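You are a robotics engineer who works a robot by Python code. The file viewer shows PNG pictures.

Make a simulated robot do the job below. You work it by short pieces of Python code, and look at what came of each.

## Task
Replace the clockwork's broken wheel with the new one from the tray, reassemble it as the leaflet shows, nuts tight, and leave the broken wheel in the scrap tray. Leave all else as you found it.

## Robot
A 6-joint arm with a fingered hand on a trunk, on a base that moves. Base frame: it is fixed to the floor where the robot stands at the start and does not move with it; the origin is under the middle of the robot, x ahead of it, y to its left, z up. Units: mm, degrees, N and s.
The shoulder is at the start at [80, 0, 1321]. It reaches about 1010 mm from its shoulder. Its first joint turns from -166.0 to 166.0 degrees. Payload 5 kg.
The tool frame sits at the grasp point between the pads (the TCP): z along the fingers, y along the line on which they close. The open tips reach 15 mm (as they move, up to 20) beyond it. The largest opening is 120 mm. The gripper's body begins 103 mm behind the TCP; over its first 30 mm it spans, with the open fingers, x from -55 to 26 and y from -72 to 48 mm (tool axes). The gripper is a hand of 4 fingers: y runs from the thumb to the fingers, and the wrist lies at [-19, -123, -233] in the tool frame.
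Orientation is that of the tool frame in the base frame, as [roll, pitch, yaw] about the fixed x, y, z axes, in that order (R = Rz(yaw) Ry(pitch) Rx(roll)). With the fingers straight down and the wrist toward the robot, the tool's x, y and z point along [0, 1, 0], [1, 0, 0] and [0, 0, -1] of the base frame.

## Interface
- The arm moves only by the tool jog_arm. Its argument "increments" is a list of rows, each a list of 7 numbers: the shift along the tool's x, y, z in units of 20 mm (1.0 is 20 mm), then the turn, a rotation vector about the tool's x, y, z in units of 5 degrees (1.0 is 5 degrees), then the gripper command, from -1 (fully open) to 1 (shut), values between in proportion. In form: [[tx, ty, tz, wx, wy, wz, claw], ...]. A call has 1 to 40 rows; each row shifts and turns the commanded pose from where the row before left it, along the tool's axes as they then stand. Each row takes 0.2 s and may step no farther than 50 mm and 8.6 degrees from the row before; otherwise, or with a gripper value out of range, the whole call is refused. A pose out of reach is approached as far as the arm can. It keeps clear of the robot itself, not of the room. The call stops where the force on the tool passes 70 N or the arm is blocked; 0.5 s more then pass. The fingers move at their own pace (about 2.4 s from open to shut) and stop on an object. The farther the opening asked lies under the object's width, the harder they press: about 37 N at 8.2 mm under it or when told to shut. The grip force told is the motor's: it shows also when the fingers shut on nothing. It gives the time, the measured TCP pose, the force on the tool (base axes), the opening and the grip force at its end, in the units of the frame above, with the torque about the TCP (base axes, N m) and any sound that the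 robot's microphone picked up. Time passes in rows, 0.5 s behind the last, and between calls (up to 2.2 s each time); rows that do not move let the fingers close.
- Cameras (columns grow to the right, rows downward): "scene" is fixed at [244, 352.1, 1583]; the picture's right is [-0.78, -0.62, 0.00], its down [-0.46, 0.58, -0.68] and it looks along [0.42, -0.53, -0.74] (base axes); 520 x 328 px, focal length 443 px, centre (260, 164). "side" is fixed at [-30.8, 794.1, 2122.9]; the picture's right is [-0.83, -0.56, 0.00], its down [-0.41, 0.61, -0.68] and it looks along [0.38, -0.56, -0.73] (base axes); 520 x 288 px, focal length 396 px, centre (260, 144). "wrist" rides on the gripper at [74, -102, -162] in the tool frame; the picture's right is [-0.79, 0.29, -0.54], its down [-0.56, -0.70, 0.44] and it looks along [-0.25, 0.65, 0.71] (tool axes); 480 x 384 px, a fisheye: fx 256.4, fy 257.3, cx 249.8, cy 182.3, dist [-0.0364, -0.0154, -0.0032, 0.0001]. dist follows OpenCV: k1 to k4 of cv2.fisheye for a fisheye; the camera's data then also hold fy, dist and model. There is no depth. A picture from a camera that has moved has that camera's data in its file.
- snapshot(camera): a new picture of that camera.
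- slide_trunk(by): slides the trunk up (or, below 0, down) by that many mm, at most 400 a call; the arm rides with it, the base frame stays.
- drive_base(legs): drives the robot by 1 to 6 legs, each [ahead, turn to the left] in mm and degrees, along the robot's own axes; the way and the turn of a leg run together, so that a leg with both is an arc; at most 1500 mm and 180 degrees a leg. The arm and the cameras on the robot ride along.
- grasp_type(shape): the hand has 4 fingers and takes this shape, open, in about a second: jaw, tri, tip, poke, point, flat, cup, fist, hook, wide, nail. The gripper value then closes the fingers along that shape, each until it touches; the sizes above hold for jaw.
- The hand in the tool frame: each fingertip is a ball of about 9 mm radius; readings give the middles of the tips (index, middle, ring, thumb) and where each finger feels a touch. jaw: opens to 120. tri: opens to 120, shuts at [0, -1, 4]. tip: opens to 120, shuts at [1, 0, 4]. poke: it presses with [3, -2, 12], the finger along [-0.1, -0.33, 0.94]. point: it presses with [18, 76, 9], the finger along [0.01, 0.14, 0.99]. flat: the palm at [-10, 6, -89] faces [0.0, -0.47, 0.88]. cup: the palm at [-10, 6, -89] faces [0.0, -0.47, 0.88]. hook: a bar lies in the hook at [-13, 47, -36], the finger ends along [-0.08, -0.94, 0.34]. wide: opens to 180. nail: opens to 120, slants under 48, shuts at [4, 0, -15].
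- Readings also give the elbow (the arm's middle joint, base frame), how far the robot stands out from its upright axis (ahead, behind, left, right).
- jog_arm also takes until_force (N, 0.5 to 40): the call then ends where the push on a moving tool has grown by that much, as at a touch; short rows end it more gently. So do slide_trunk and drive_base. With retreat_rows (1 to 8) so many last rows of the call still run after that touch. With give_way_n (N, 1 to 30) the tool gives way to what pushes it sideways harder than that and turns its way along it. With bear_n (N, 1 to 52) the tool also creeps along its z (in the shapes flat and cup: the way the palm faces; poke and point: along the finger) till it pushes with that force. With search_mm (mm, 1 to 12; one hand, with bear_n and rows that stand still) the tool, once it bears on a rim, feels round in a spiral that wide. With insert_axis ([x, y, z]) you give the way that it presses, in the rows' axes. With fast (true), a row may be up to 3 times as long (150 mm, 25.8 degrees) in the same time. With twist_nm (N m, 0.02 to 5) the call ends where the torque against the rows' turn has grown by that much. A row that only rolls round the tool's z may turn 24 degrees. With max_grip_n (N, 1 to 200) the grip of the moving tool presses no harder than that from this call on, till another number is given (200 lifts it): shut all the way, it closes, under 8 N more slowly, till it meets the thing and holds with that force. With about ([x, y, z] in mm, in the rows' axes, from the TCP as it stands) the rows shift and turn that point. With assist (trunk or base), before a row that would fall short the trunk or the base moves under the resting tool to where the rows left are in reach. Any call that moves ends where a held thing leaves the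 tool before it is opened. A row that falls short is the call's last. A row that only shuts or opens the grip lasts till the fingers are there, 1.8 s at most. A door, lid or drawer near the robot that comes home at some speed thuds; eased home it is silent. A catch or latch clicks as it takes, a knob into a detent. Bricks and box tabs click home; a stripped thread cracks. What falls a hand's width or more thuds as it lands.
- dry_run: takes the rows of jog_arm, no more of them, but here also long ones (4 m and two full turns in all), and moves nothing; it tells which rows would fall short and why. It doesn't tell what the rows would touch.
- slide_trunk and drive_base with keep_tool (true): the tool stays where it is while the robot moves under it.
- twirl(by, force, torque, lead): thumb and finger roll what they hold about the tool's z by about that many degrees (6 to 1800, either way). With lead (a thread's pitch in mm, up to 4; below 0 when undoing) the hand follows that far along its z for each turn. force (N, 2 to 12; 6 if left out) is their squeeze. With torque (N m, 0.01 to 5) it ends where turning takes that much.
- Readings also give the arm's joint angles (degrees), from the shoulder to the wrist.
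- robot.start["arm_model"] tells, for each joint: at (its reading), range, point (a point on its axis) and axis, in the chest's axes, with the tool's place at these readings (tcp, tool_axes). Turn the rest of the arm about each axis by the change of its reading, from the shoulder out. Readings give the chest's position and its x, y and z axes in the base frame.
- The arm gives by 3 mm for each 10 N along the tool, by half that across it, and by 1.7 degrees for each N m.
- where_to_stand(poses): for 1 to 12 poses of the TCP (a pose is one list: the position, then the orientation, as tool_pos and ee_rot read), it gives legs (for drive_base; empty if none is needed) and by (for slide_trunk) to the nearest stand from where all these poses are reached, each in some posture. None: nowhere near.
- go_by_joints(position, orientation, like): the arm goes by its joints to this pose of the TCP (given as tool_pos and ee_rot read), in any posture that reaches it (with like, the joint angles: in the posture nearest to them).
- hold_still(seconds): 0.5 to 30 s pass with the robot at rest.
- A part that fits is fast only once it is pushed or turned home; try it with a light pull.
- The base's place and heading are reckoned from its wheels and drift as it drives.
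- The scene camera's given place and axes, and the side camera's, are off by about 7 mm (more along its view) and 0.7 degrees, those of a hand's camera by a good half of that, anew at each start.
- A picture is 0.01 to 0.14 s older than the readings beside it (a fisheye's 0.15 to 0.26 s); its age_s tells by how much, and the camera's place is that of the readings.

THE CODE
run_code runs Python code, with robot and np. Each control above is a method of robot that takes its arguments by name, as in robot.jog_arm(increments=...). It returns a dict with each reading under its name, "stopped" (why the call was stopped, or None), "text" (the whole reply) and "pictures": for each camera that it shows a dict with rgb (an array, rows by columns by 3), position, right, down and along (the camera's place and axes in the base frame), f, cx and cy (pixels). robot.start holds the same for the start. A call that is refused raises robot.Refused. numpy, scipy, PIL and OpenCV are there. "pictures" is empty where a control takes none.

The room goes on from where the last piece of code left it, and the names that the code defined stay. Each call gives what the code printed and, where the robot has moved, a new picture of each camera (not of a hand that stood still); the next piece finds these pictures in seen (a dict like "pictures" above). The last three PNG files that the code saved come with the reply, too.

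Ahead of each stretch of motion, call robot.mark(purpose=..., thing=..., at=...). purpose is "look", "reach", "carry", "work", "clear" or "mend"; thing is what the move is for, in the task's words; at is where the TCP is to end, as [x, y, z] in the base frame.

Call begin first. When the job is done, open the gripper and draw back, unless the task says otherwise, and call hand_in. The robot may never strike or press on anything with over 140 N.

Request:
begin()

```text
The code runs in /workdir/runs/start0.
time: 0.0
tool_pos: [376.0, -607.4, 898.4]
ee_rot: [-179.9, 0.0, 90.0]
wrist_force: [0.2, -0.3, -0.6]
ft_torque: [0.03, 0.01, 0.02]
width: 119.9
finger_force: 0.1
shape: jaw
fingertips: [[8.3, 67.5, 3.7], [-14.2, 69.3, 5.2], [-36.7, 69.2, 0.4], [-0.2, -68.7, 2.2]]
joint angles: [74.6, 45.2, 0.0, 63.3, 35.6, -95.8, -66.8]
elbow: [166.6, -303.4, 1060.0]
trunk travel left (down, up): [-600.0, 240.0]
robot x, y, heading: [-2.3, 0.1, 0.2]
stands out: [468.0, 296.0, 338.0, 678.0]
chest position: [-0.1, -0.7, 1321.3]
chest axes: [[1.0, 0.0, 0.0], [0.0, 1.0, 0.0002], [0.0, -0.0002, 1.0]]
at 0 s; pictures: scene, wrist, side
```

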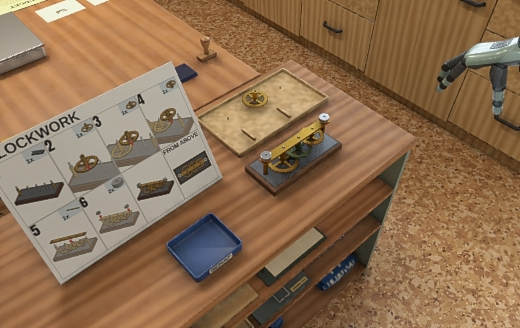

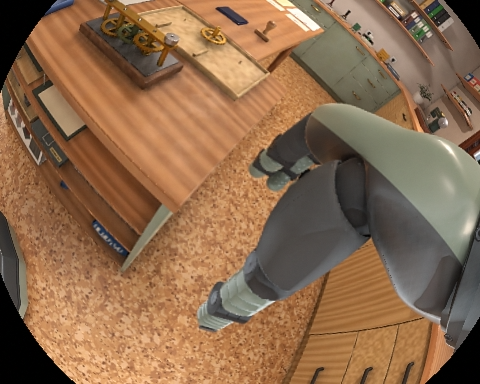

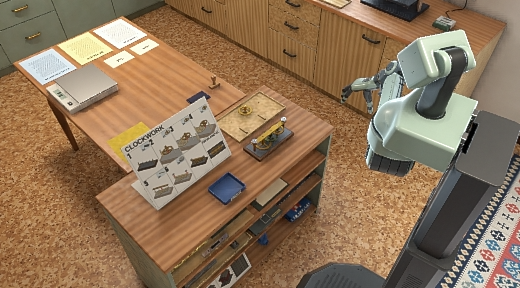

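```python
import cv2
from PIL import Image
s=robot.start
for k,v in s.items():
    if k not in('pictures','text'): print(k,v)
for c,p in s['pictures'].items():
    print(c,{k:v for k,v in p.items() if k!='rgb'})
def crop(p,box,sc,name):
    im=p['rgb'] if isinstance(p,dict) else p
    x0,y0,x1,y1=box
    o=cv2.resize(np.ascontiguousarray(im[y0:y1,x0:x1]),None,fx=sc,fy=sc,interpolation=cv2.INTER_CUBIC)
    Image.fromarray(o).save(name)
P0=s['pictures']
crop(P0['scene'],(0,55,230,290),5,'a.png')
crop(P0['scene'],(190,60,350,200),8,'b.png')
crop(P0['wrist'],(70,0,290,110),6,'c.png')
```

```text
stopped None
time 0.0
tool_pos [376.0, -607.4, 898.4]
ee_rot [-179.9, 0.0, 90.0]
wrist_force [0.2, -0.3, -0.6]
ft_torque [0.03, 0.01, 0.02]
width 119.9
finger_force 0.1
shape jaw
fingertips [[8.3, 67.5, 3.7], [-14.2, 69.3, 5.2], [-36.7, 69.2, 0.4], [-0.2, -68.7, 2.2]]
joint angles [74.6, 45.2, 0.0, 63.3, 35.6, -95.8, -66.8]
elbow [166.6, -303.4, 1060.0]
trunk travel left (down, up) [-600.0, 240.0]
robot x, y, heading [-2.3, 0.1, 0.2]
stands out [468.0, 296.0, 338.0, 678.0]
chest position [-0.1, -0.7, 1321.3]
chest axes [[1.0, 0.0, 0.0], [0.0, 1.0, 0.0002], [0.0, -0.0002, 1.0]]
arm_model {'at': [74.57, 45.18, 0.0, 63.34, 35.65, -95.85, -66.76], 'range': [[-164.0, 164.0], [-66.0, 124.0], [0.0, 0.0], [2.0, 147.0], [-164.0, 164.0], [-115.0, 115.0], [-172.0, 172.0]], 'point': [[79.9, 0.3, 105.1], [79.9, 0.3, 0.1], [103.0, -83.2, -86.0], [164.0, -304.4, -259.4], [194.7, -415.7, -261.5], [253.0, -626.9, -188.1], [295.1, -627.0, -244.0]], 'axis': [[0.0, -0.0002, -1.0], [-0.964, -0.266, 0.0], [0.0, 0.0, 0.0], [-0.964, -0.266, 0.0], [0.2522, -0.914, 0.3178], [-0.7341, -0.3947, -0.5526], [0.6015, -0.0003, -0.7989]], 'slides': [False, False, False, False, False, False, False], 'tcp': [375.9, -607.6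, -421.1], 'tool_axes': [[0.0001, 1.0, -0.0003], [1.0, -0.0001, -0.0004], [-0.0004, -0.0003, -1.0]]}
scene {'position': array([ 244. ,  352.1, 1583. ]), 'right': array([-0.7808, -0.6248,  0.    ]), 'down': array([-0.4607,  0.5757, -0.6755]), 'along': array([ 0.4221, -0.5274, -0.7373]), 'f': 442.8, 'cx': 260.0, 'cy': 164.0, 'age_s': 0.098}
wrist {'position': array([ 275. , -534.7, 1060.7]), 'right': array([ 0.288 , -0.7903,  0.5408]), 'down': array([-0.7013, -0.5587, -0.4428]), 'along': array([ 0.6521, -0.2517, -0.7152]), 'f': 256.4, 'cx': 249.8, 'cy': 182.3, 'fy': 257.3, 'dist': array([-0.0364, -0.0154, -0.0032,  0.0001]), 'model': 'fisheye', 'age_s': 0.172}
side {'position': array([ -30.8,  794.1, 2122.9]), 'right': array([-0.8266, -0.5628,  0.    ]), 'down': array([-0.4124,  0.6057, -0.6805]), 'along': array([ 0.383 , -0.5625, -0.7328]), 'f': 395.6, 'cx': 260.0, 'cy': 144.0, 'age_s': 0.085}
at 0 s; pictures: a.png, b.png, c.png
```

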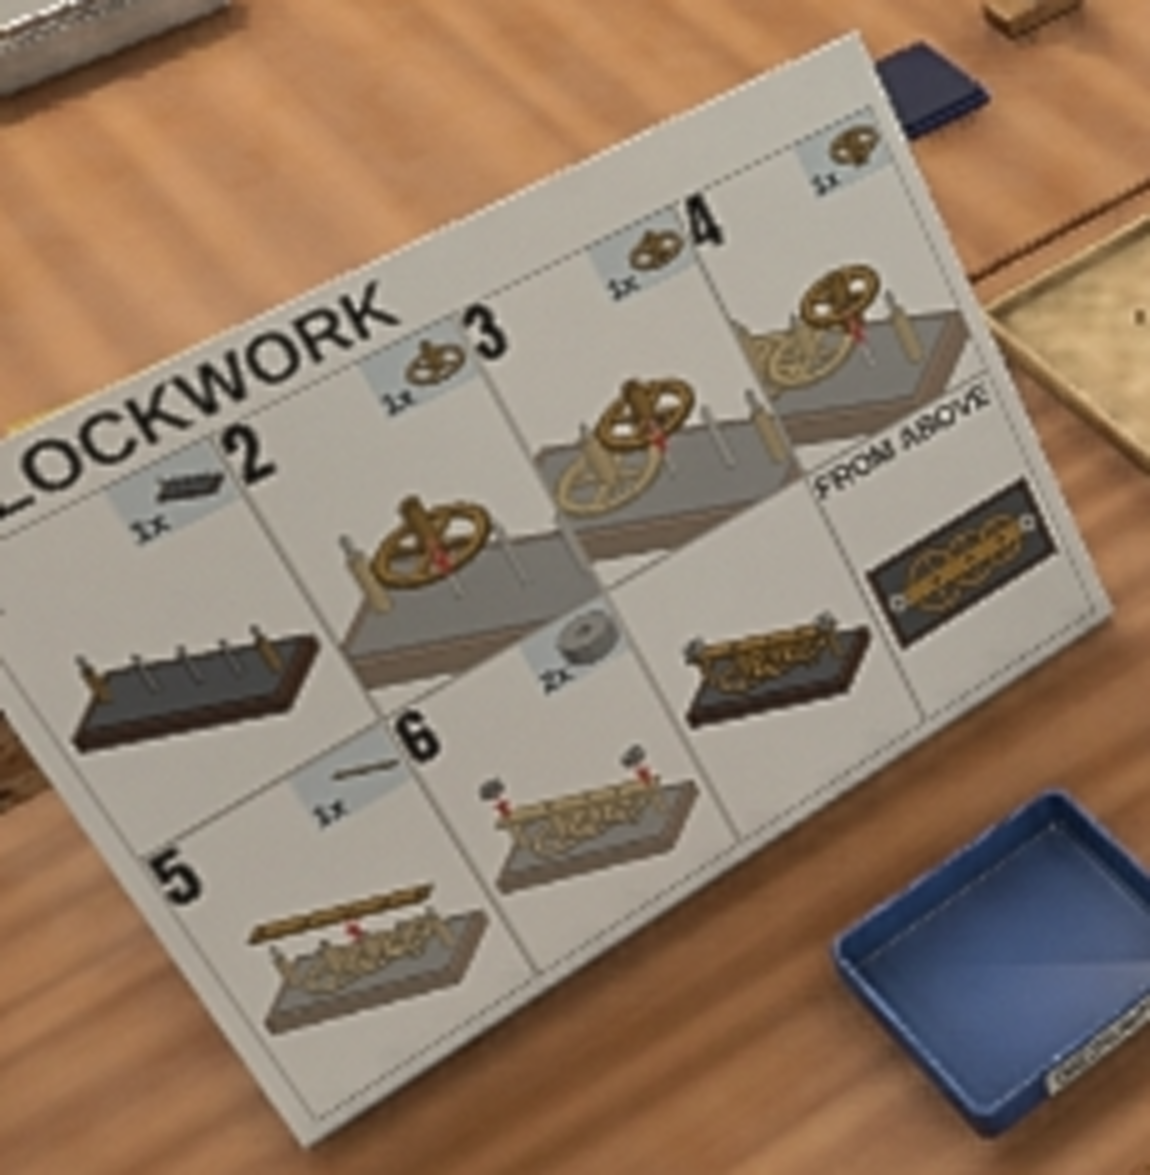

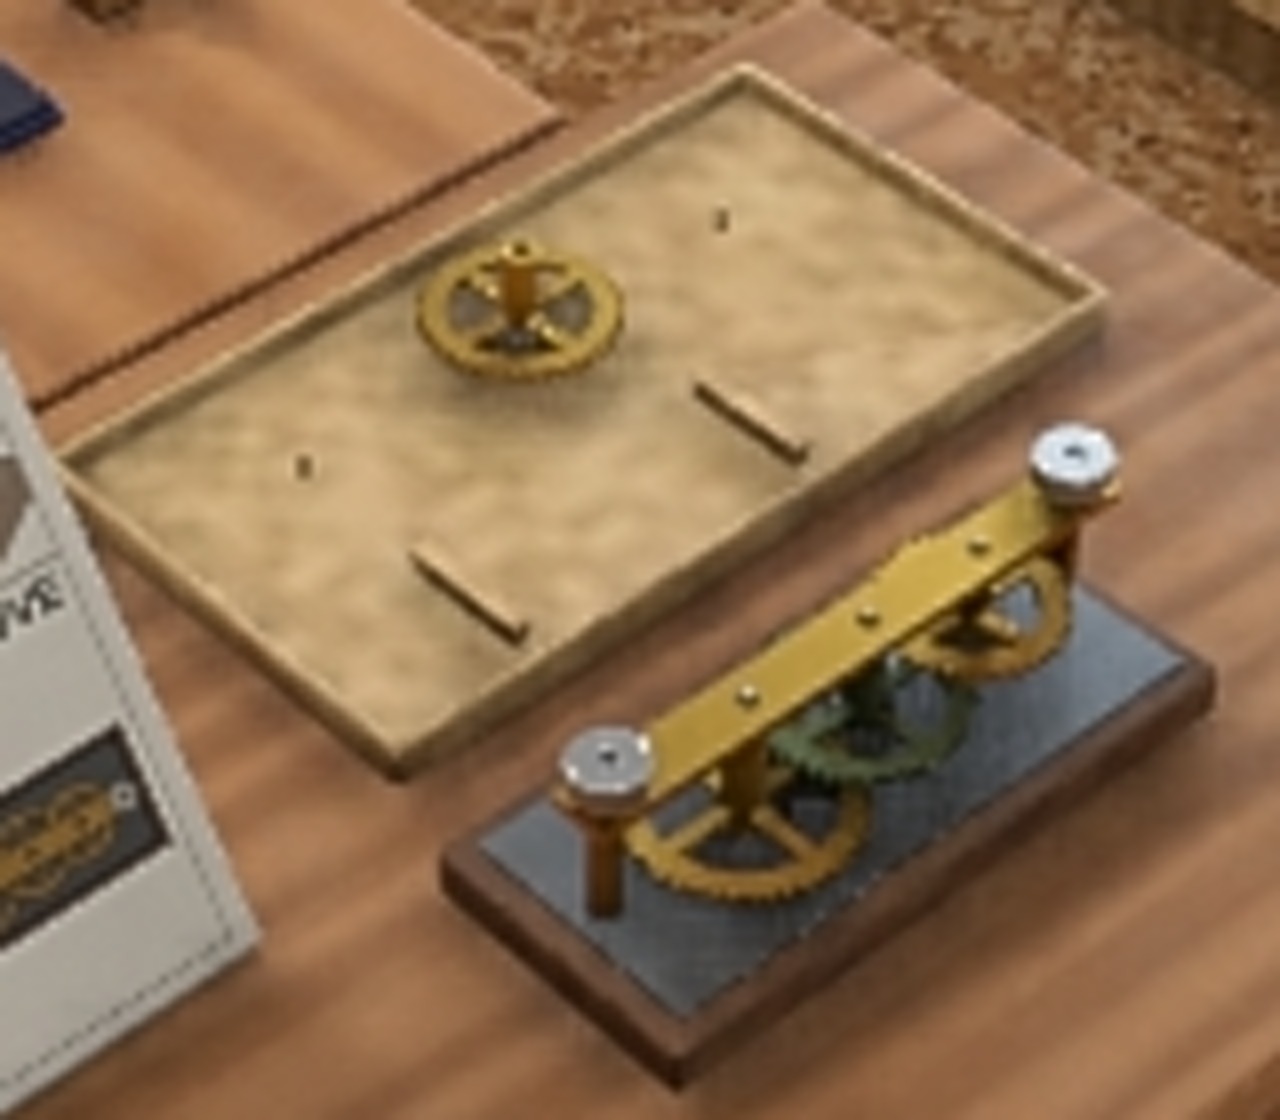

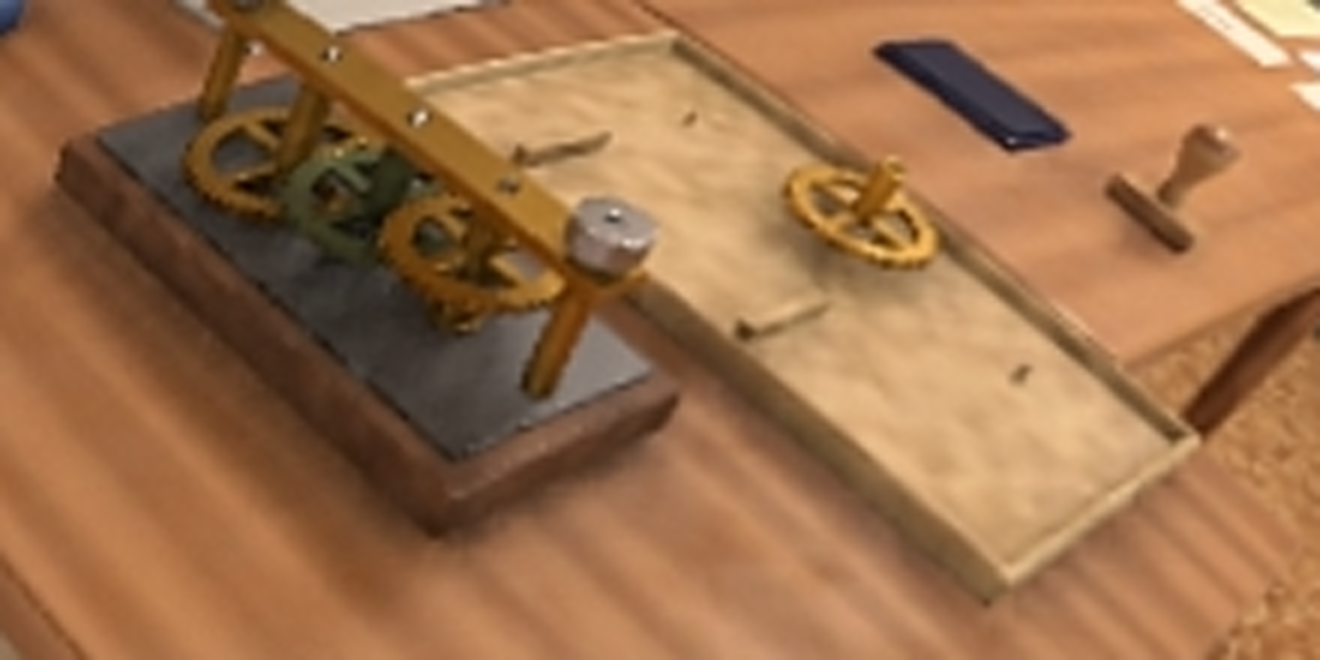

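```python
from scipy.spatial.transform import Rotation as Rot
def ray(p,u,v):
    if p.get('model')=='fisheye':
        K=np.array([[p['f'],0,p['cx']],[0,p['fy'],p['cy']],[0,0,1.]])
        xd=(u-p['cx'])/p['f']; yd=(v-p['cy'])/p['fy']
        td=np.hypot(xd,yd); t=td; k=p['dist']
        for i in range(20):
            t=td/(1+k[0]*t**2+k[1]*t**4+k[2]*t**6+k[3]*t**8)
        d=np.array([xd/td*np.sin(t),yd/td*np.sin(t),np.cos(t)])
    else:
        d=np.array([(u-p['cx'])/p['f'],(v-p['cy'])/p['f'],1.])
    w=d[0]*np.array(p['right'])+d[1]*np.array(p['down'])+d[2]*np.array(p['along'])
    return np.array(p['position'],float),w/np.linalg.norm(w)
def proj(p,X):
    X=np.atleast_2d(np.array(X,float))-np.array(p['position'])
    c=np.stack([X@np.array(p['right']),X@np.array(p['down']),X@np.array(p['along'])],1)
    if p.get('model')=='fisheye':
        r=np.hypot(c[:,0],c[:,1]); t=np.arctan2(r,c[:,2]); k=p['dist']
        td=t*(1+k[0]*t**2+k[1]*t**4+k[2]*t**6+k[3]*t**8)
        return np.stack([p['cx']+p['f']*td*c[:,0]/r,p['cy']+p['fy']*td*c[:,1]/r],1)
    return np.stack([p['cx']+p['f']*c[:,0]/c[:,2],p['cy']+p['f']*c[:,1]/c[:,2]],1)
def tri(rs):
    A=np.zeros((3,3));b=np.zeros(3)
    for o,d in rs:
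        M=np.eye(3)-np.outer(d,d);A+=M;b+=M@o
    X=np.linalg.solve(A,b)
    return X,[float(np.linalg.norm(np.cross(X-o,d))) for o,d in rs]
def onz(p,u,v,z):
    o,d=ray(p,u,v); return o+d*(z-o[2])/d[2]
def snap(c,n=6):
    ps=[robot.snapshot(camera=c)['pictures'][c] for i in range(n)]
    p=dict(ps[-1]); p['rgb']=np.clip(np.mean([q['rgb'].astype(float) for q in ps],0)+.5,0,255).astype(np.uint8)
    p['n']=[float(np.std(q['rgb'].astype(float)-p['rgb'])) for q in ps]
    return p
S0={c:snap(c,8) for c in ('scene','side','wrist')}
for c in S0: print(c,S0[c]['n'],S0[c]['position'])
def view(p,box,sc,name,pts=None,grid=10,lines=None):
    im=p['rgb']; x0,y0,x1,y1=box
    o=cv2.resize(np.ascontiguousarray(im[y0:y1,x0:x1]),None,fx=sc,fy=sc,interpolation=cv2.INTER_CUBIC)
    T=lambda u,v:(int(round((u-x0+.5)*sc-.5)),int(round((v-y0+.5)*sc-.5)))
    if grid:
        for u in range((x0//grid+1)*grid,x1,grid):
            a=T(u,y0)[0]; cv2.line(o,(a,0),(a,8),(255,255,255),1); cv2.putText(o,str(u),(a-12,20),0,.38,(255,255,255),1)
        for v in range((y0//grid+1)*grid,y1,grid):
            a=T(x0,v)[1]; cv2.line(o,(0,a),(8,a),(255,255,255),1); cv2.putText(o,str(v),(10,a+4),0,.38,(255,255,255),1)
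    if pts is not None:
        for u,v in pts: cv2.drawMarker(o,T(u,v),(255,0,0),cv2.MARKER_CROSS,9,1)
    if lines is not None:
        for L in lines: cv2.polylines(o,[np.array([T(u,v) for u,v in L])],False,(0,255,255),1,cv2.LINE_AA)
    Image.fromarray(o).save(name)
view(S0['scene'],(235,100,350,200),10,'a.png')
view(S0['side'],(200,80,320,210),9,'b.png')
view(S0['wrist'],(70,0,200,100),10,'c.png')
```

```text
scene [0.7702607715788923, 0.7718277155405213, 0.7701047091969012, 0.7712926289956711, 0.7711968496013013, 0.7728087642698632, 0.7720437914153829, 0.7712768004744828] [ 244.   352.1 1583. ]
side [0.7747471423148418, 0.7743206857160294, 0.7758289876763415, 0.7766283887503089, 0.7782887146458253, 0.7755432776156665, 0.7770977537139825, 0.7780686015061162] [ -30.8  794.1 2122.9]
wrist [2.5675071343390647, 1.2512344757137885, 5.336949376278192, 1.7898959827013354, 1.011807680044946, 2.9370759740193786, 0.8161215639318191, 0.8525459346229002] [ 275.  -534.7 1060.7]
at 0 s; pictures: a.png, b.png, c.png
```

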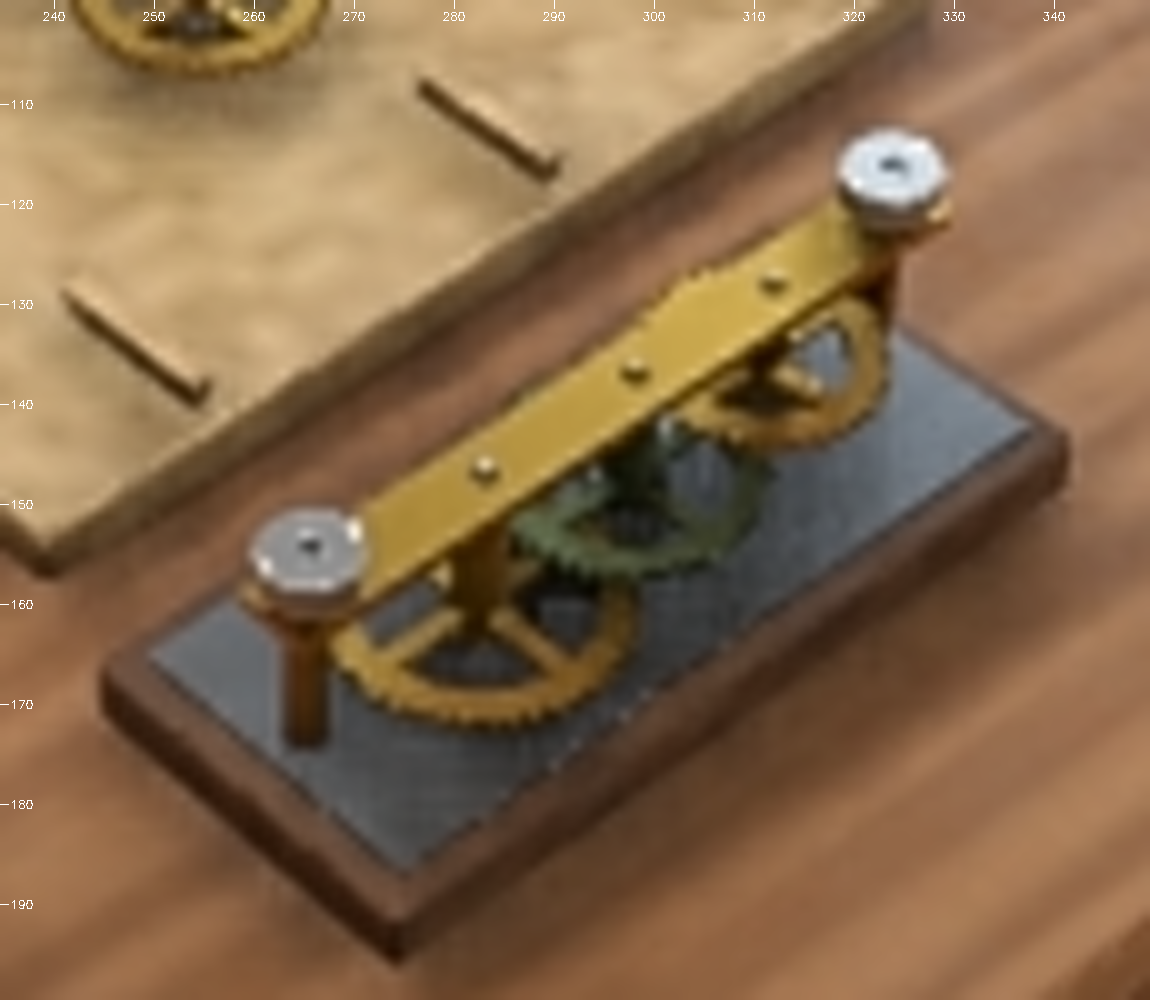

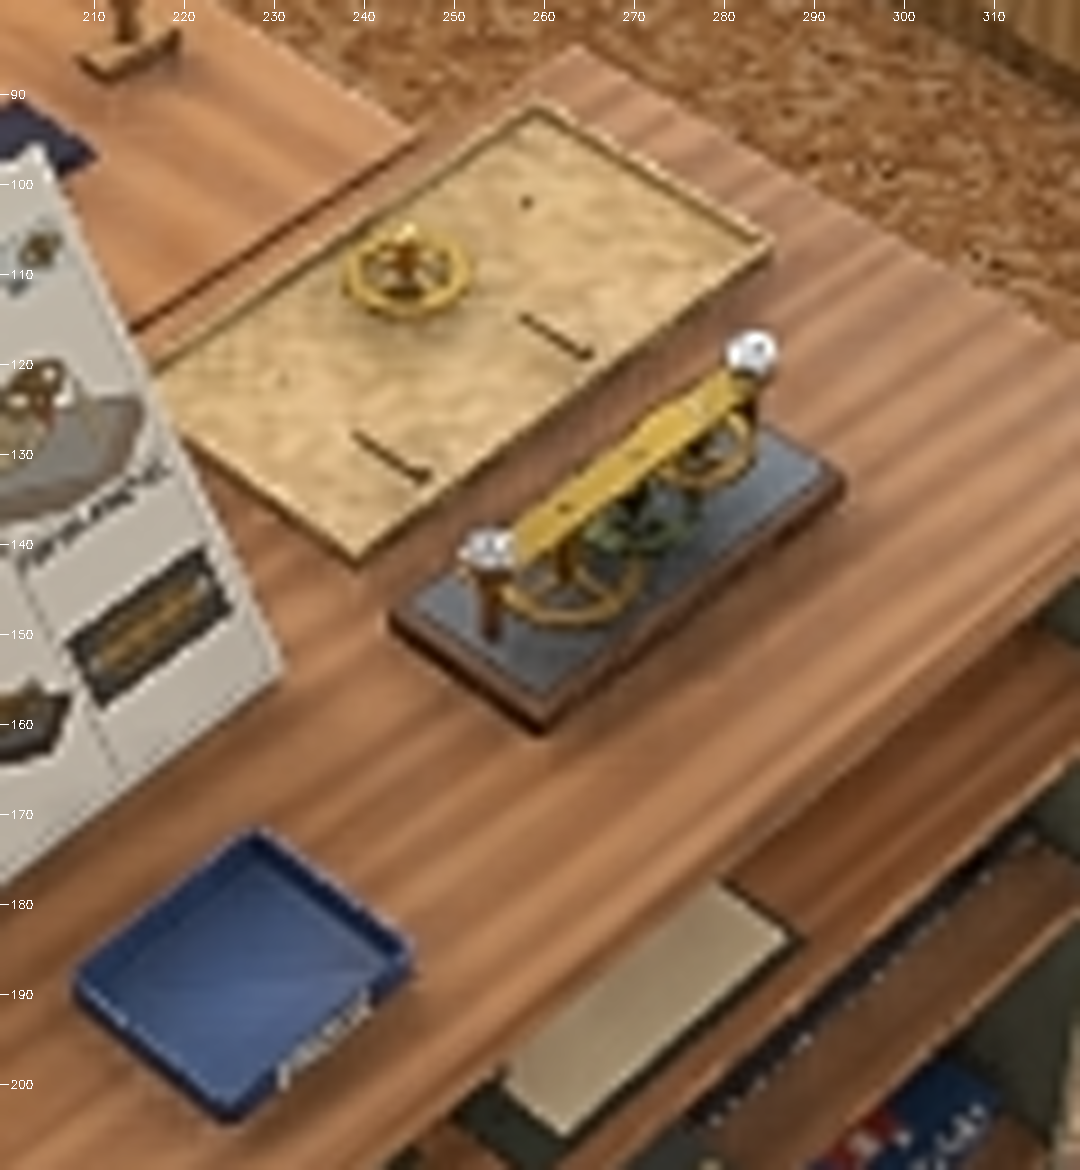

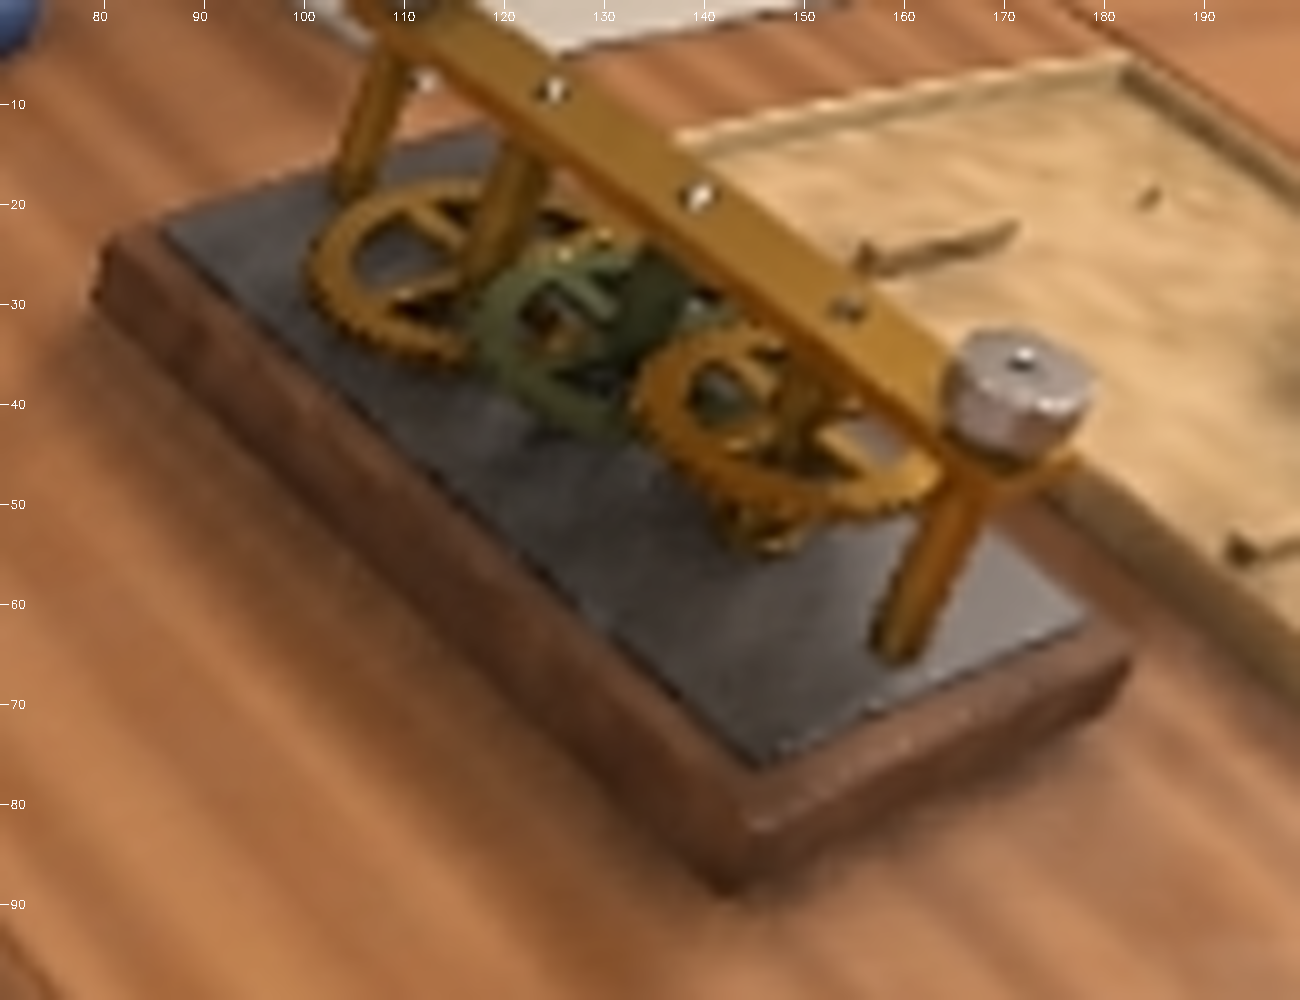

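```python
def px(box,sc,x,y): return (box[0]+(x+.5)/sc-.5, box[1]+(y+.5)/sc-.5)
sc_=lambda x,y:px((235,100),10,x,y)
sd_=lambda x,y:px((200,80),9,x,y)
wr_=lambda x,y:px((70,0),10,x,y)
sc2=lambda x,y:px((190,60),8,x,y)
wr2=lambda x,y:px((70,0),6,x,y)
obs0={
'nutR':dict(scene=sc_(893,166),side=sd_(752,348),wrist=wr_(1021,362)),
'nutL':dict(scene=sc_(310,547),side=sd_(487,547)),
'a1':dict(scene=sc_(484,469),side=sd_(565,508),wrist=wr_(555,90)),
'a2':dict(scene=sc_(635,373),side=sd_(635,455),wrist=wr_(699,194)),
'a3':dict(scene=sc_(772,285),side=sd_(697,405),wrist=wr_(848,307)),
'plNL':dict(scene=sc_(404,876),side=sd_(538,697),wrist=wr_(158,228)),
'plNR':dict(scene=sc_(1036,426),side=sd_(828,468),wrist=wr_(760,770)),
'botNL':dict(scene=sc_(397,965),side=sd_(540,738),wrist=wr_(92,298)),
'botNR':dict(scene=sc_(1068,487),side=sd_(845,495),wrist=wr_(728,897)),
'new':dict(scene=sc2(520,249),side=sd_(408,231),wrist=wr2(893,165)),
'pinL':dict(scene=sc2(304,466),side=sd_(284,378),wrist=wr2(690,118)),
'pinR':dict(scene=sc2(721,219),side=sd_(526,202),wrist=wr2(1020,374)),
'trFL':dict(scene=sc2(55,462),wrist=wr2(672,34)),
'trFR':dict(scene=sc2(745,65),side=sd_(535,100),wrist=wr2(1198,436)),
'trNR':dict(scene=sc2(1106,292),side=sd_(772,240),wrist=wr2(1006,585)),
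}
for k,o in obs0.items():
    X,e=tri([ray(S0[c],*uv) for c,uv in o.items()]); print(k,X.round(1),np.round(e,1))
```

```text
nutR [ 638.3 -388.5  848.2] [7.9 5.7 3.5]
nutL [ 767.1 -323.6  681.3] [6.7 6.7]
a1 [ 663.3 -252.2  832.7] [8.5 7.2 2. ]
a2 [ 654.4 -302.1  833.1] [7.5 6.2 2.1]
a3 [ 646.  -348.4  834.2] [7.  5.4 2.9]
plNL [ 629.  -177.7  779.8] [7.6 7.  1.1]
plNR [ 590.7 -394.4  782.4] [8.  6.5 3. ]
botNL [ 622.1 -168.2  761.1] [7.1 6.3 1.7]
botNR [ 582.2 -400.7  761.5] [7.6 6.6 2.4]
new [ 868.4 -398.4  807.7] [8.4 5.5 3.7]
pinL [ 883.5 -299.9  766.9] [8.6 6.6 2.5]
pinR [ 854.7 -496.5  766.8] [10.   7.3  3.6]
trFL [ 943.9 -246.6  775.8] [5.4 5.4]
trFR [ 900.4 -572.3  771.7] [10.8  8.4  3.1]
trNR [ 718.  -545.3  769.5] [10.5  7.   5. ]
at 0 s; pictures: none, as the robot has not moved
```

```python
view(S0['scene'],(150,50,430,300),4,'a.png',grid=20)
view(S0['side'],(80,60,440,288),3,'b.png',grid=20)
view(S0['wrist'],(0,0,480,384),3,'c.png',grid=20)
zt=760
for n,uv in dict(edgeR=(416,140),edgeL=(190,325),farR=(291,60),sc1=(210,213),sc2=(167,243),sc3=(198,281),sc4=(243,247),leafBR=(222,177),leafBL=(62,284)).items():
    print(n,onz(S0['scene'],*uv,zt if not n.startswith('sc') else zt+20).round())
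print(tri([ray(S0['scene'],171,62),ray(S0['side'],204,96)]))
poses=[[650,-300,830,180,0,80],[668,-210,845,180,0,80],[638,-388,845,180,0,80],[868,-398,790,180,0,80],[855,-496,790,180,0,80],[883,-300,790,180,0,80],[868,-398,900,180,0,80],[630,-20,790,180,0,80],[650,-300,950,180,0,80]]
r=robot.where_to_stand(poses=poses);print(r['text'])
```

```text
edgeR [ 446. -563.  760.]
edgeL [561. 168. 760.]
farR [ 920. -653.  760.]
sc1 [698. -37. 780.]
sc2 [716.  77. 780.]
sc3 [603. 100. 780.]
sc4 [584. -16. 780.]
leafBR [ 761. -145.  760.]
leafBL [822. 270. 760.]
(array([ 904.08842338, -157.22168691, 1020.00935955]), [5.961669322922095, 5.961669322922084])
legs: [[0.0, -63.4], [335.4, 0.0], [0.0, 63.4]]
by: 0.0
at 0 s; pictures: scene, wrist, side, a.png, b.png, c.png
```

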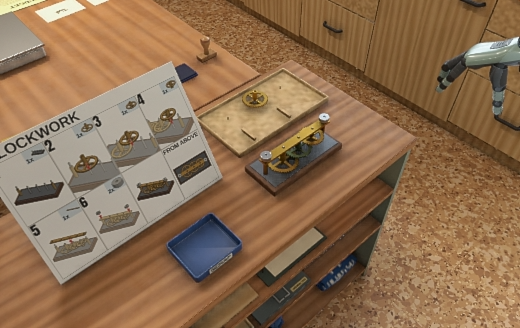

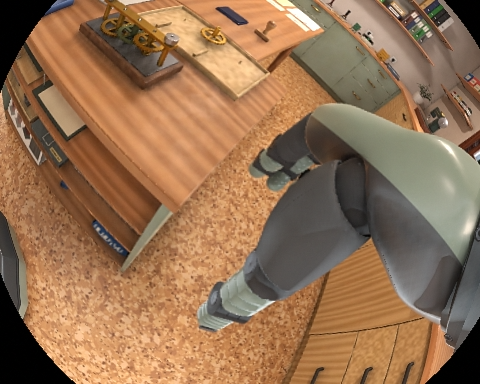

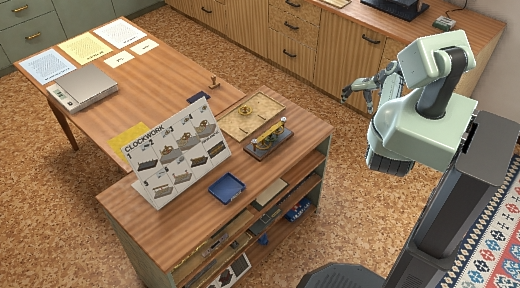

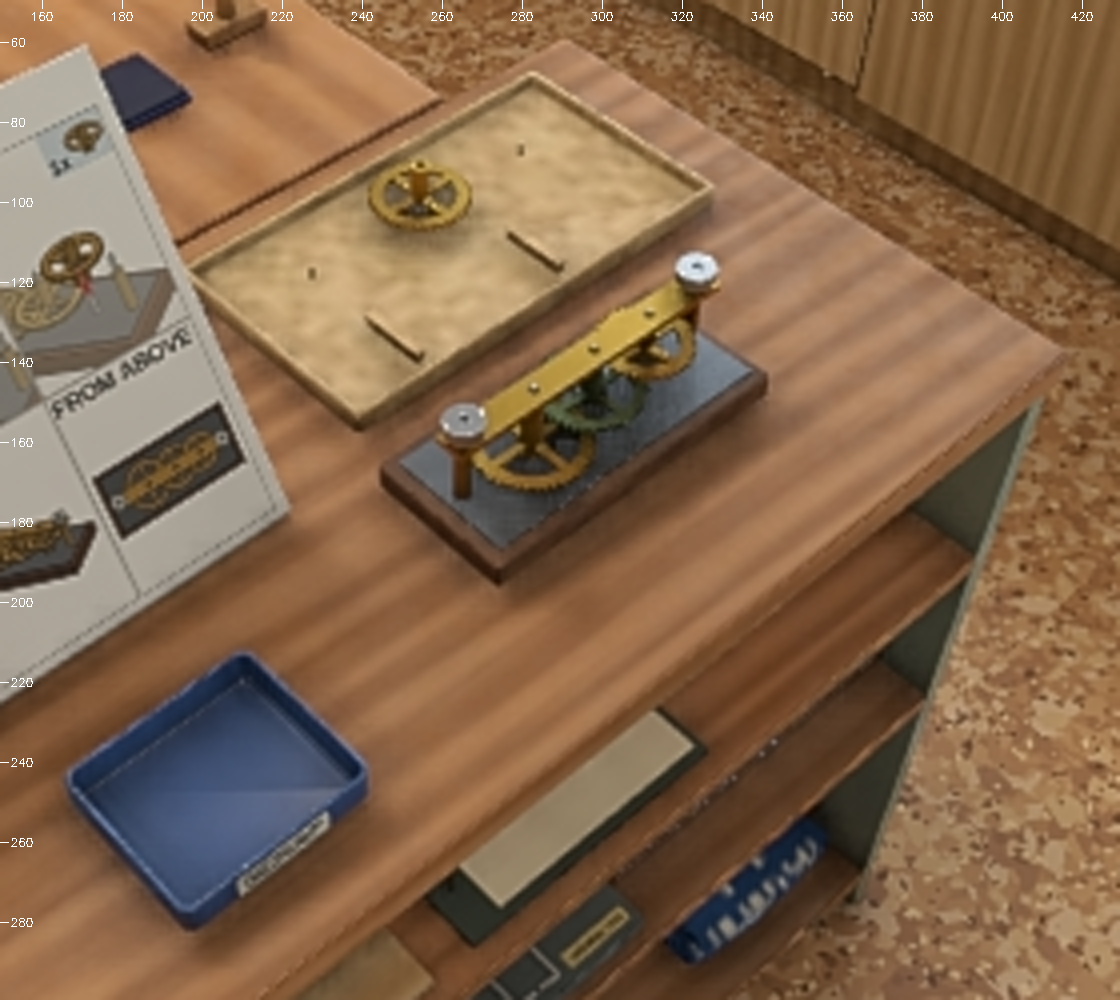

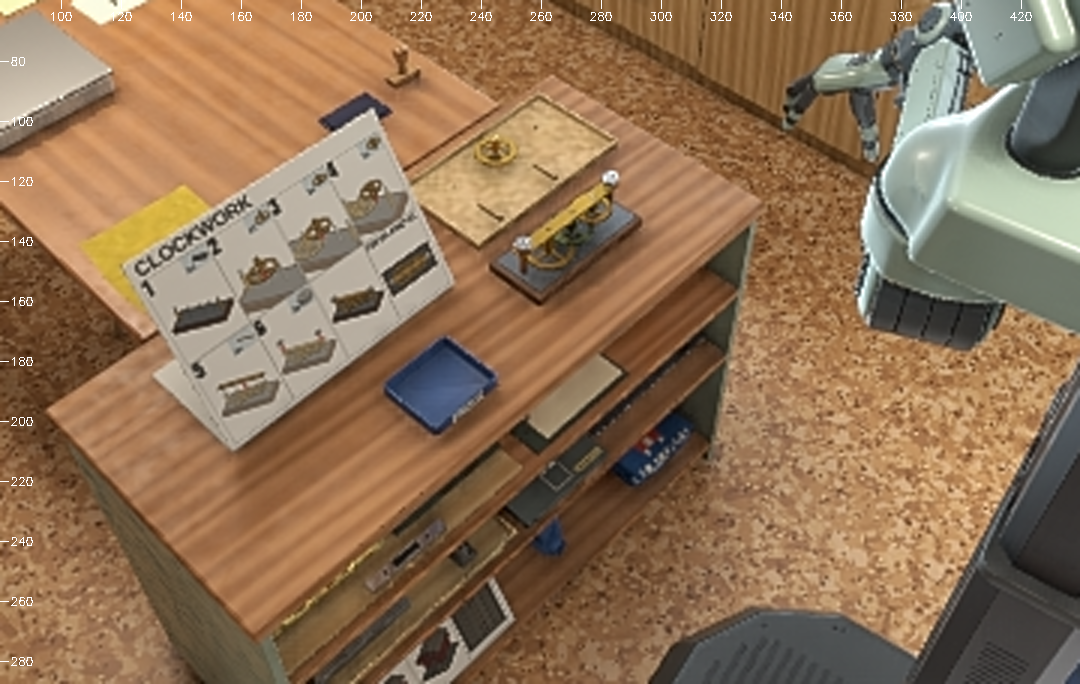

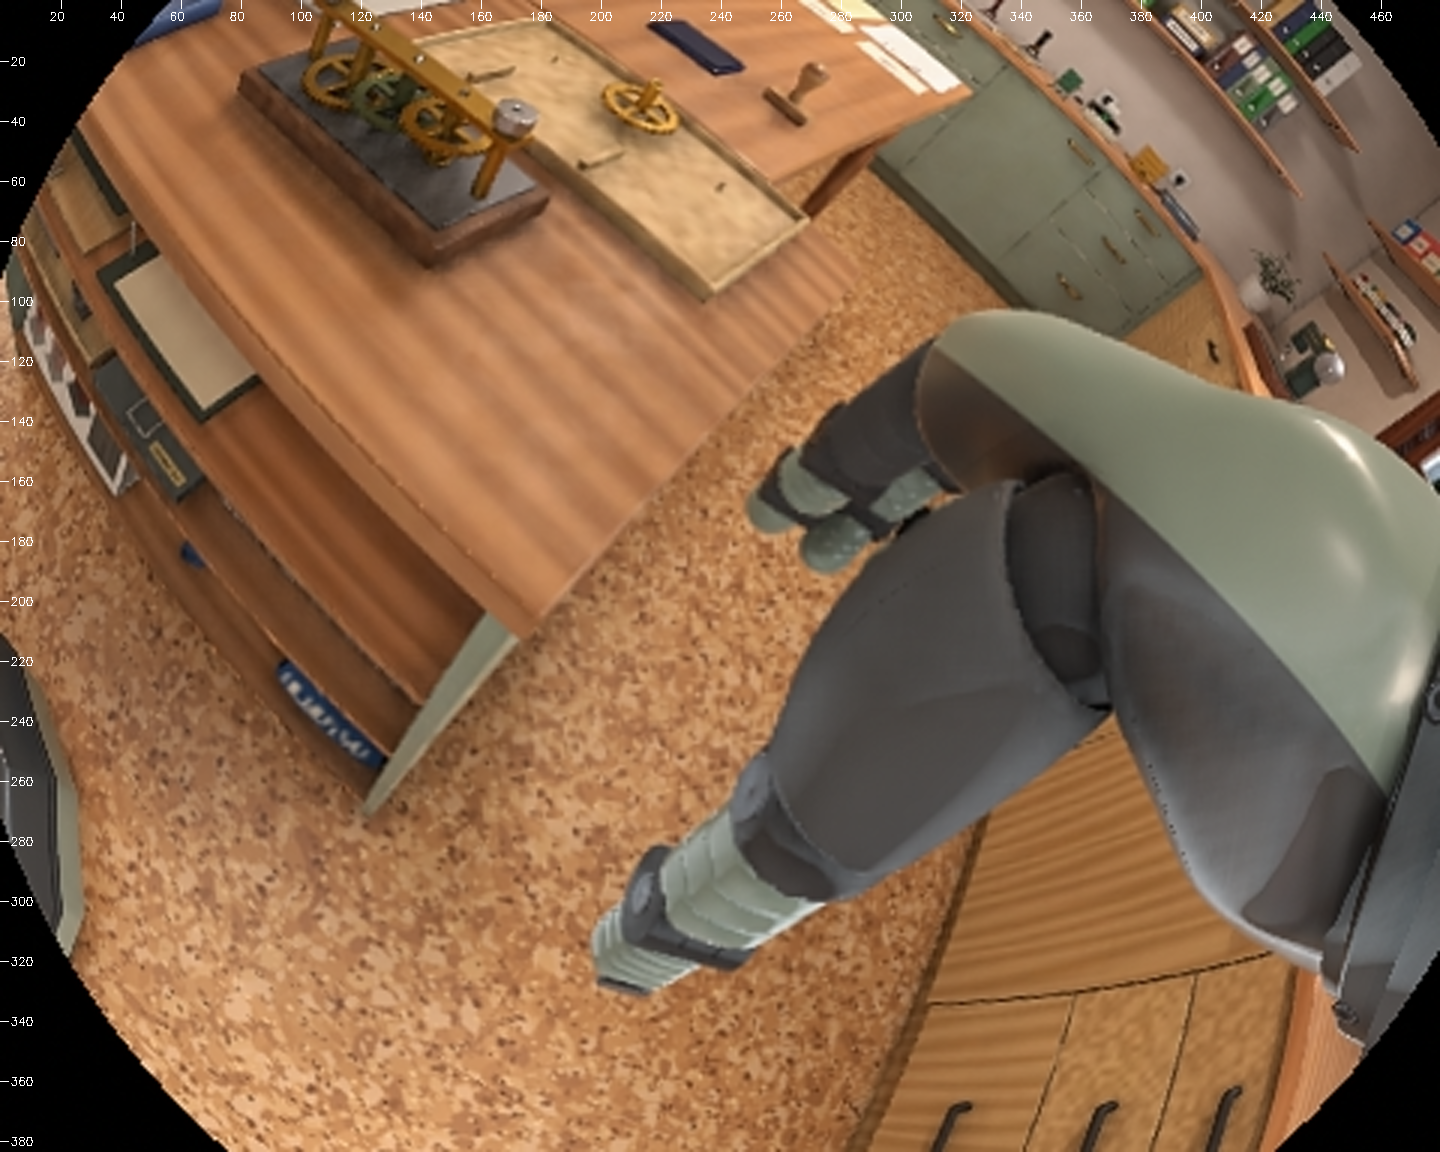

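```python
from scipy.optimize import least_squares
AM=robot.start['arm_model']; J=[0,1,3,4,5,6]
def fk(q):
    R=np.eye(3);t=np.zeros(3);pts=[]
    for i,j in enumerate(J):
        a=np.array(AM['axis'][j]);a=a/np.linalg.norm(a);p=np.array(AM['point'][j])
        pts.append(R@p+t)
        Ri=Rot.from_rotvec(a*np.radians(q[i]-AM['at'][j])).as_matrix()
        t=t+R@(p-Ri@p);R=R@Ri
    return R@np.array(AM['tcp'])+t,R@np.array(AM['tool_axes']).T,pts
lo=np.array([AM['range'][j][0] for j in J]);hi=np.array([AM['range'][j][1] for j in J])
q0=np.array([AM['at'][j] for j in J])
def Rm(e): return Rot.from_euler('xyz',e,degrees=True).as_matrix()
def ik(P,Rt,stand,qi):
    Rb=Rm([0,0,stand[2]]);Pc=Rb.T@(np.array(P)-np.array([stand[0],stand[1],stand[3]]));Rc=Rb.T@Rt
    def f(q):
        p,R,_=fk(q);return np.r_[p-Pc,200*Rot.from_matrix(R@Rc.T).as_rotvec()]
    r=least_squares(f,np.clip(qi,lo+.1,hi-.1),bounds=(lo,hi));return r.x,np.linalg.norm(r.fun)
tg={'nL':[668,-210,845],'nR':[638,-388,845],'hi':[650,-300,930],'new':[868,-398,795],'pR':[855,-496,795],'pL':[883,-300,795],'newhi':[868,-398,900],'scrap':[650,30,795],'rest':[775,-380,775]}
for st in [(0,0,0,1321),(150,-300,0,1321),(100,-200,-45,1321),(100,-200,-45,1221),(120,-100,-45,1221),(130,0,0,1121),(150,-60,-40,1171)]:
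    print(st);q=q0
    for k,P in tg.items():
        q,e=ik(P,Rm([180,0,80.3]),st,q);print('  ',k,q.round(),round(e,1))
print(onz(S0['scene'],400,125,0),onz(S0['scene'],320,55,0),onz(S0['scene'],519,195,0))
for z in (200,300,400):
    print(z,[onz(S0['side'],u,v,z)[:2].round() for u,v in [(297,287),(307,276),(332,263),(357,265),(380,277)]])
```

```text
(0, 0, 0, 1321)
   nL [ 24.  22.  95.   9. -81. -13.] 0.0
   nR [ 42.  32.  78.  19. -78. -31.] 0.0
   hi [ 34.  31.  96.  14. -92. -19.] 0.0
   new [ 30.  61.  12.  19. -30. -31.] 58.0
   pR [ 36.  62.  12.  23. -27. -40.] 89.9
   pL [ 23.  61.  12.  13. -32. -21.] 35.5
   newhi [ 30.  70.  12.  17. -41. -28.] 31.6
   scrap [ -5.  65.   2. -11. -66.  18.] 151.7
   rest [ 34.  60.  12.  22. -39. -37.] 1.5
(150, -300, 0, 1321)
   nL [-16.  -2. 127. -15. -91.  21.] 0.0
   nR [ 17.  -6. 131.   4. -89.  -6.] 0.0
   hi [  -0.    3.  140.   -6. -106.    6.] 0.0
   new [ 11.  22.  86.   1. -71.  -1.] 0.0
   pR [ 21.  24.  83.   7. -71. -12.] 0.0
   pL [ -0.  23.  85.  -6. -71.  10.] 0.0
   newhi [ 11.  27.  97.   1. -87.  -1.] 0.0
   scrap [-48.  11. 102. -31. -91.  51.] 0.0
   rest [ 11.   8. 103.   1. -74.  -1.] 0.0
(100, -200, -45, 1321)
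   nL [-52.   7. 117. -10. -88.  14.] 0.0
   nR [-25.   5. 119.   6. -88.  -9.] 0.0
   hi [ -38.   12.  128.   -2. -102.    2.] 0.0
   new [-32.  34.  66.   3. -63.  -4.] 0.0
   pR [-22.  38.  60.   9. -61. -15.] 0.0
   pL [-41.  34.  66.  -4. -63.   6.] 0.0
   newhi [-32.  38.  78.   2. -78.  -3.] 0.0
   scrap [-83.  14.  98. -26. -86.  43.] 0.0
   rest [-31.  19.  87.   3. -69.  -4.] 0.0
(100, -200, -45, 1221)
   nL [ -52.   15.  125.  -10. -105.   11.] 0.0
   nR [ -25.   14.  127.    6. -105.   -7.] 0.0
   hi [ -38.   21.  134.   -2. -115.    2.] 13.9
   new [-32.  37.  77.   2. -78.  -3.] 0.0
   pR [-22.  40.  72.   8. -76. -12.] 0.0
   pL [-41.  37.  77.  -3. -78.   5.] 0.0
   newhi [-32.  44.  84.   2. -91.  -3.] 0.0
   scrap [ -83.   20.  108.  -27. -100.   36.] 0.0
   rest [-31.  24.  98.   3. -85.  -4.] 0.0
(120, -100, -45, 1221)
   nL [ -37.   13.  129.   -1. -105.    1.] 0.0
   nR [ -11.   17.  122.   15. -105.  -16.] 0.0
   hi [ -22.   22.  133.    9. -115.   -6.] 13.6
   new [-22.  39.  74.   8. -77. -13.] 0.0
   pR [-14.  45.  63.  13. -74. -21.] 0.0
   pL [-31.  37.  78.   2. -78.  -4.] 0.0
   newhi [-22.  46.  80.   8. -90. -11.] 0.0
   scrap [ -73.   11.  121.  -22. -100.   28.] 0.0
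   rest [-20.  25.  95.   9. -84. -13.] 0.0
(130, 0, 0, 1121)
   nL [  33.   24.  131.   17. -115.  -10.] 18.9
   nR [  52.   36.  110.   26. -115.  -24.] 0.0
   hi [  47.   35.  126.   30. -115.  -12.] 46.8
   new [ 37.  52.  65.  16. -84. -24.] 0.0
   pR [ 44.  63.  43.  20. -75. -34.] 0.0
   pL [ 29.  46.  78.  11. -89. -16.] 0.0
   newhi [ 37.  60.  68.  16. -94. -21.] 0.0
   scrap [  -6.   12.  141.  -10. -115.    8.] 9.0
   rest [ 41.  39.  88.  18. -95. -24.] 0.0
(150, -60, -40, 1171)
   nL [ -24.   17.  136.    5. -115.   -3.] 2.5
   nR [   2.   23.  125.   21. -114.  -18.] 0.0
   hi [  -7.   23.  138.   19. -115.   -8.] 41.5
   new [-12.  40.  81.  11. -86. -16.] 0.0
   pR [ -4.  46.  69.  16. -82. -24.] 0.0
   pL [-21.  37.  87.   6. -88.  -8.] 0.0
   newhi [-12.  48.  85.  11. -97. -13.] 0.0
   scrap [ -64.   10.  133.  -21. -110.   21.] 0.0
   rest [ -9.  28. 101.  13. -93. -17.] 0.0
[  748.0228239  -1459.41150611     0.        ] [ 1435.25043372 -1737.5480205      0.        ] [  109.11428988 -1368.01501587     0.        ]
200 [array([277.,  16.]), array([264., -62.]), array([ 192., -196.]), array([  80., -259.]), array([ -44., -265.])]
300 [array([261.,  56.]), array([249., -17.]), array([ 180., -145.]), array([  74., -204.]), array([ -43., -210.])]
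400 [array([245.,  97.]), array([233.,  27.]), array([169., -93.]), array([  68., -149.]), array([ -42., -155.])]
at 0 s; pictures: none, as the robot has not moved
```

```python
tg['scraphi']=[650,30,880];tg['nLhi']=[668,-210,900]
for leg in [(170,-10),(175,-25),(175,-40)]:
    th=np.radians(leg[1]);Rr=leg[0]/th
    st=(Rr*np.sin(th),Rr*(1-np.cos(th)),leg[1],1321)
    print(leg,np.round(st));q=q0
    for k,P in tg.items():
        q,e=ik(P,Rm([180,0,80.3]),st,np.array([20,20,90,0,-80,0]));print('  ',k,q.round(),round(e,1))
```

```text
(170, -10) [ 169.  -15.  -10. 1321.]
   nL [ 21.   1. 124.  13. -90. -18.] 0.0
   nR [ 43.  14. 107.  25. -92. -36.] 0.0
   hi [  34.   14.  125.   21. -106.  -23.] 0.0
   new [ 27.  37.  61.  17. -65. -30.] 0.0
   pR [ 34.  49.  38.  24. -57. -42.] 0.0
   pL [ 18.  30.  73.  12. -68. -19.] 0.0
   newhi [ 27.  40.  74.  16. -80. -25.] 0.0
   scrap [-22. -11. 127. -13. -81.  20.] 0.0
   rest [ 31.  23.  81.  19. -72. -32.] 0.0
   scraphi [-22.  -4. 137. -13. -97.  16.] 0.0
   nLhi [  21.    6.  129.   13. -100.  -15.] 0.0
(175, -25) [ 169.  -38.  -25. 1321.]
   nL [ -1.  -1. 126.   9. -89. -12.] 0.0
   nR [ 24.  10. 113.  23. -92. -32.] 0.0
   hi [  14.   11.  129.   18. -106.  -19.] 0.0
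   new [  8.  33.  67.  15. -67. -25.] 0.0
   pR [ 16.  43.  50.  21. -62. -36.] 0.0
   pL [ -1.  28.  77.   9. -69. -15.] 0.0
   newhi [  8.  37.  79.  14. -82. -21.] 0.0
   scrap [-45.  -8. 125. -17. -83.  27.] 0.0
   rest [ 12.  20.  86.  17. -73. -27.] 0.0
   scraphi [-45.  -2. 134. -17. -99.  22.] 0.0
   nLhi [ -1.   4. 132.   9. -99. -10.] 0.0
(175, -40) [ 161.  -59.  -40. 1321.]
   nL [-23.  -0. 126.   4. -88.  -6.] 0.0
   nR [  4.   8. 115.  20. -91. -28.] 0.0
   hi [  -8.   10.  130.   14. -105.  -15.] 0.0
   new [-11.  33.  68.  12. -66. -21.] 0.0
   pR [ -3.  41.  54.  18. -62. -31.] 0.0
   pL [-21.  29.  75.   6. -68. -10.] 0.0
   newhi [-11.  36.  80.  12. -81. -17.] 0.0
   scrap [-65.  -4. 120. -20. -85.  31.] 0.0
   rest [ -8.  19.  88.  14. -72. -23.] 0.0
   scraphi [-65.   2. 129. -20. -99.  26.] 0.0
   nLhi [-23.   4. 131.   4. -99.  -5.] 0.0
at 0 s; pictures: none, as the robot has not moved
```

```python
robot.mark(purpose="reach",thing="clockwork's right nut",at=[415,-685,898])
r=robot.drive_base(legs=[[165,-12]]);print(r['text'])
LAST=r
```

```text
time: 1.9
tool_pos: [401.6, -692.8, 899.2]
ee_rot: [-180.0, 0.1, 77.4]
wrist_force: [0.3, 0.2, -0.5]
ft_torque: [0.03, 0.02, -0.02]
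width: 119.9
finger_force: 0.1
shape: jaw
fingertips: [[8.3, 67.5, 3.7], [-14.2, 69.3, 5.2], [-36.7, 69.2, 0.4], [-0.2, -68.7, 2.2]]
joint angles: [74.5, 45.2, 0.0, 63.3, 35.6, -95.8, -66.7]
elbow: [261.9, -350.1, 1062.2]
trunk travel left (down, up): [-600.0, 240.0]
robot x, y, heading: [169.2, -18.0, -12.4]
stands out: [469.0, 296.0, 338.0, 679.0]
chest position: [165.8, -18.0, 1321.0]
chest axes: [[0.9763, -0.2163, -0.0009], [0.2163, 0.9763, 0.0004], [0.0008, -0.0006, 1.0]]
at 2 s; pictures: scene, wrist, side
```

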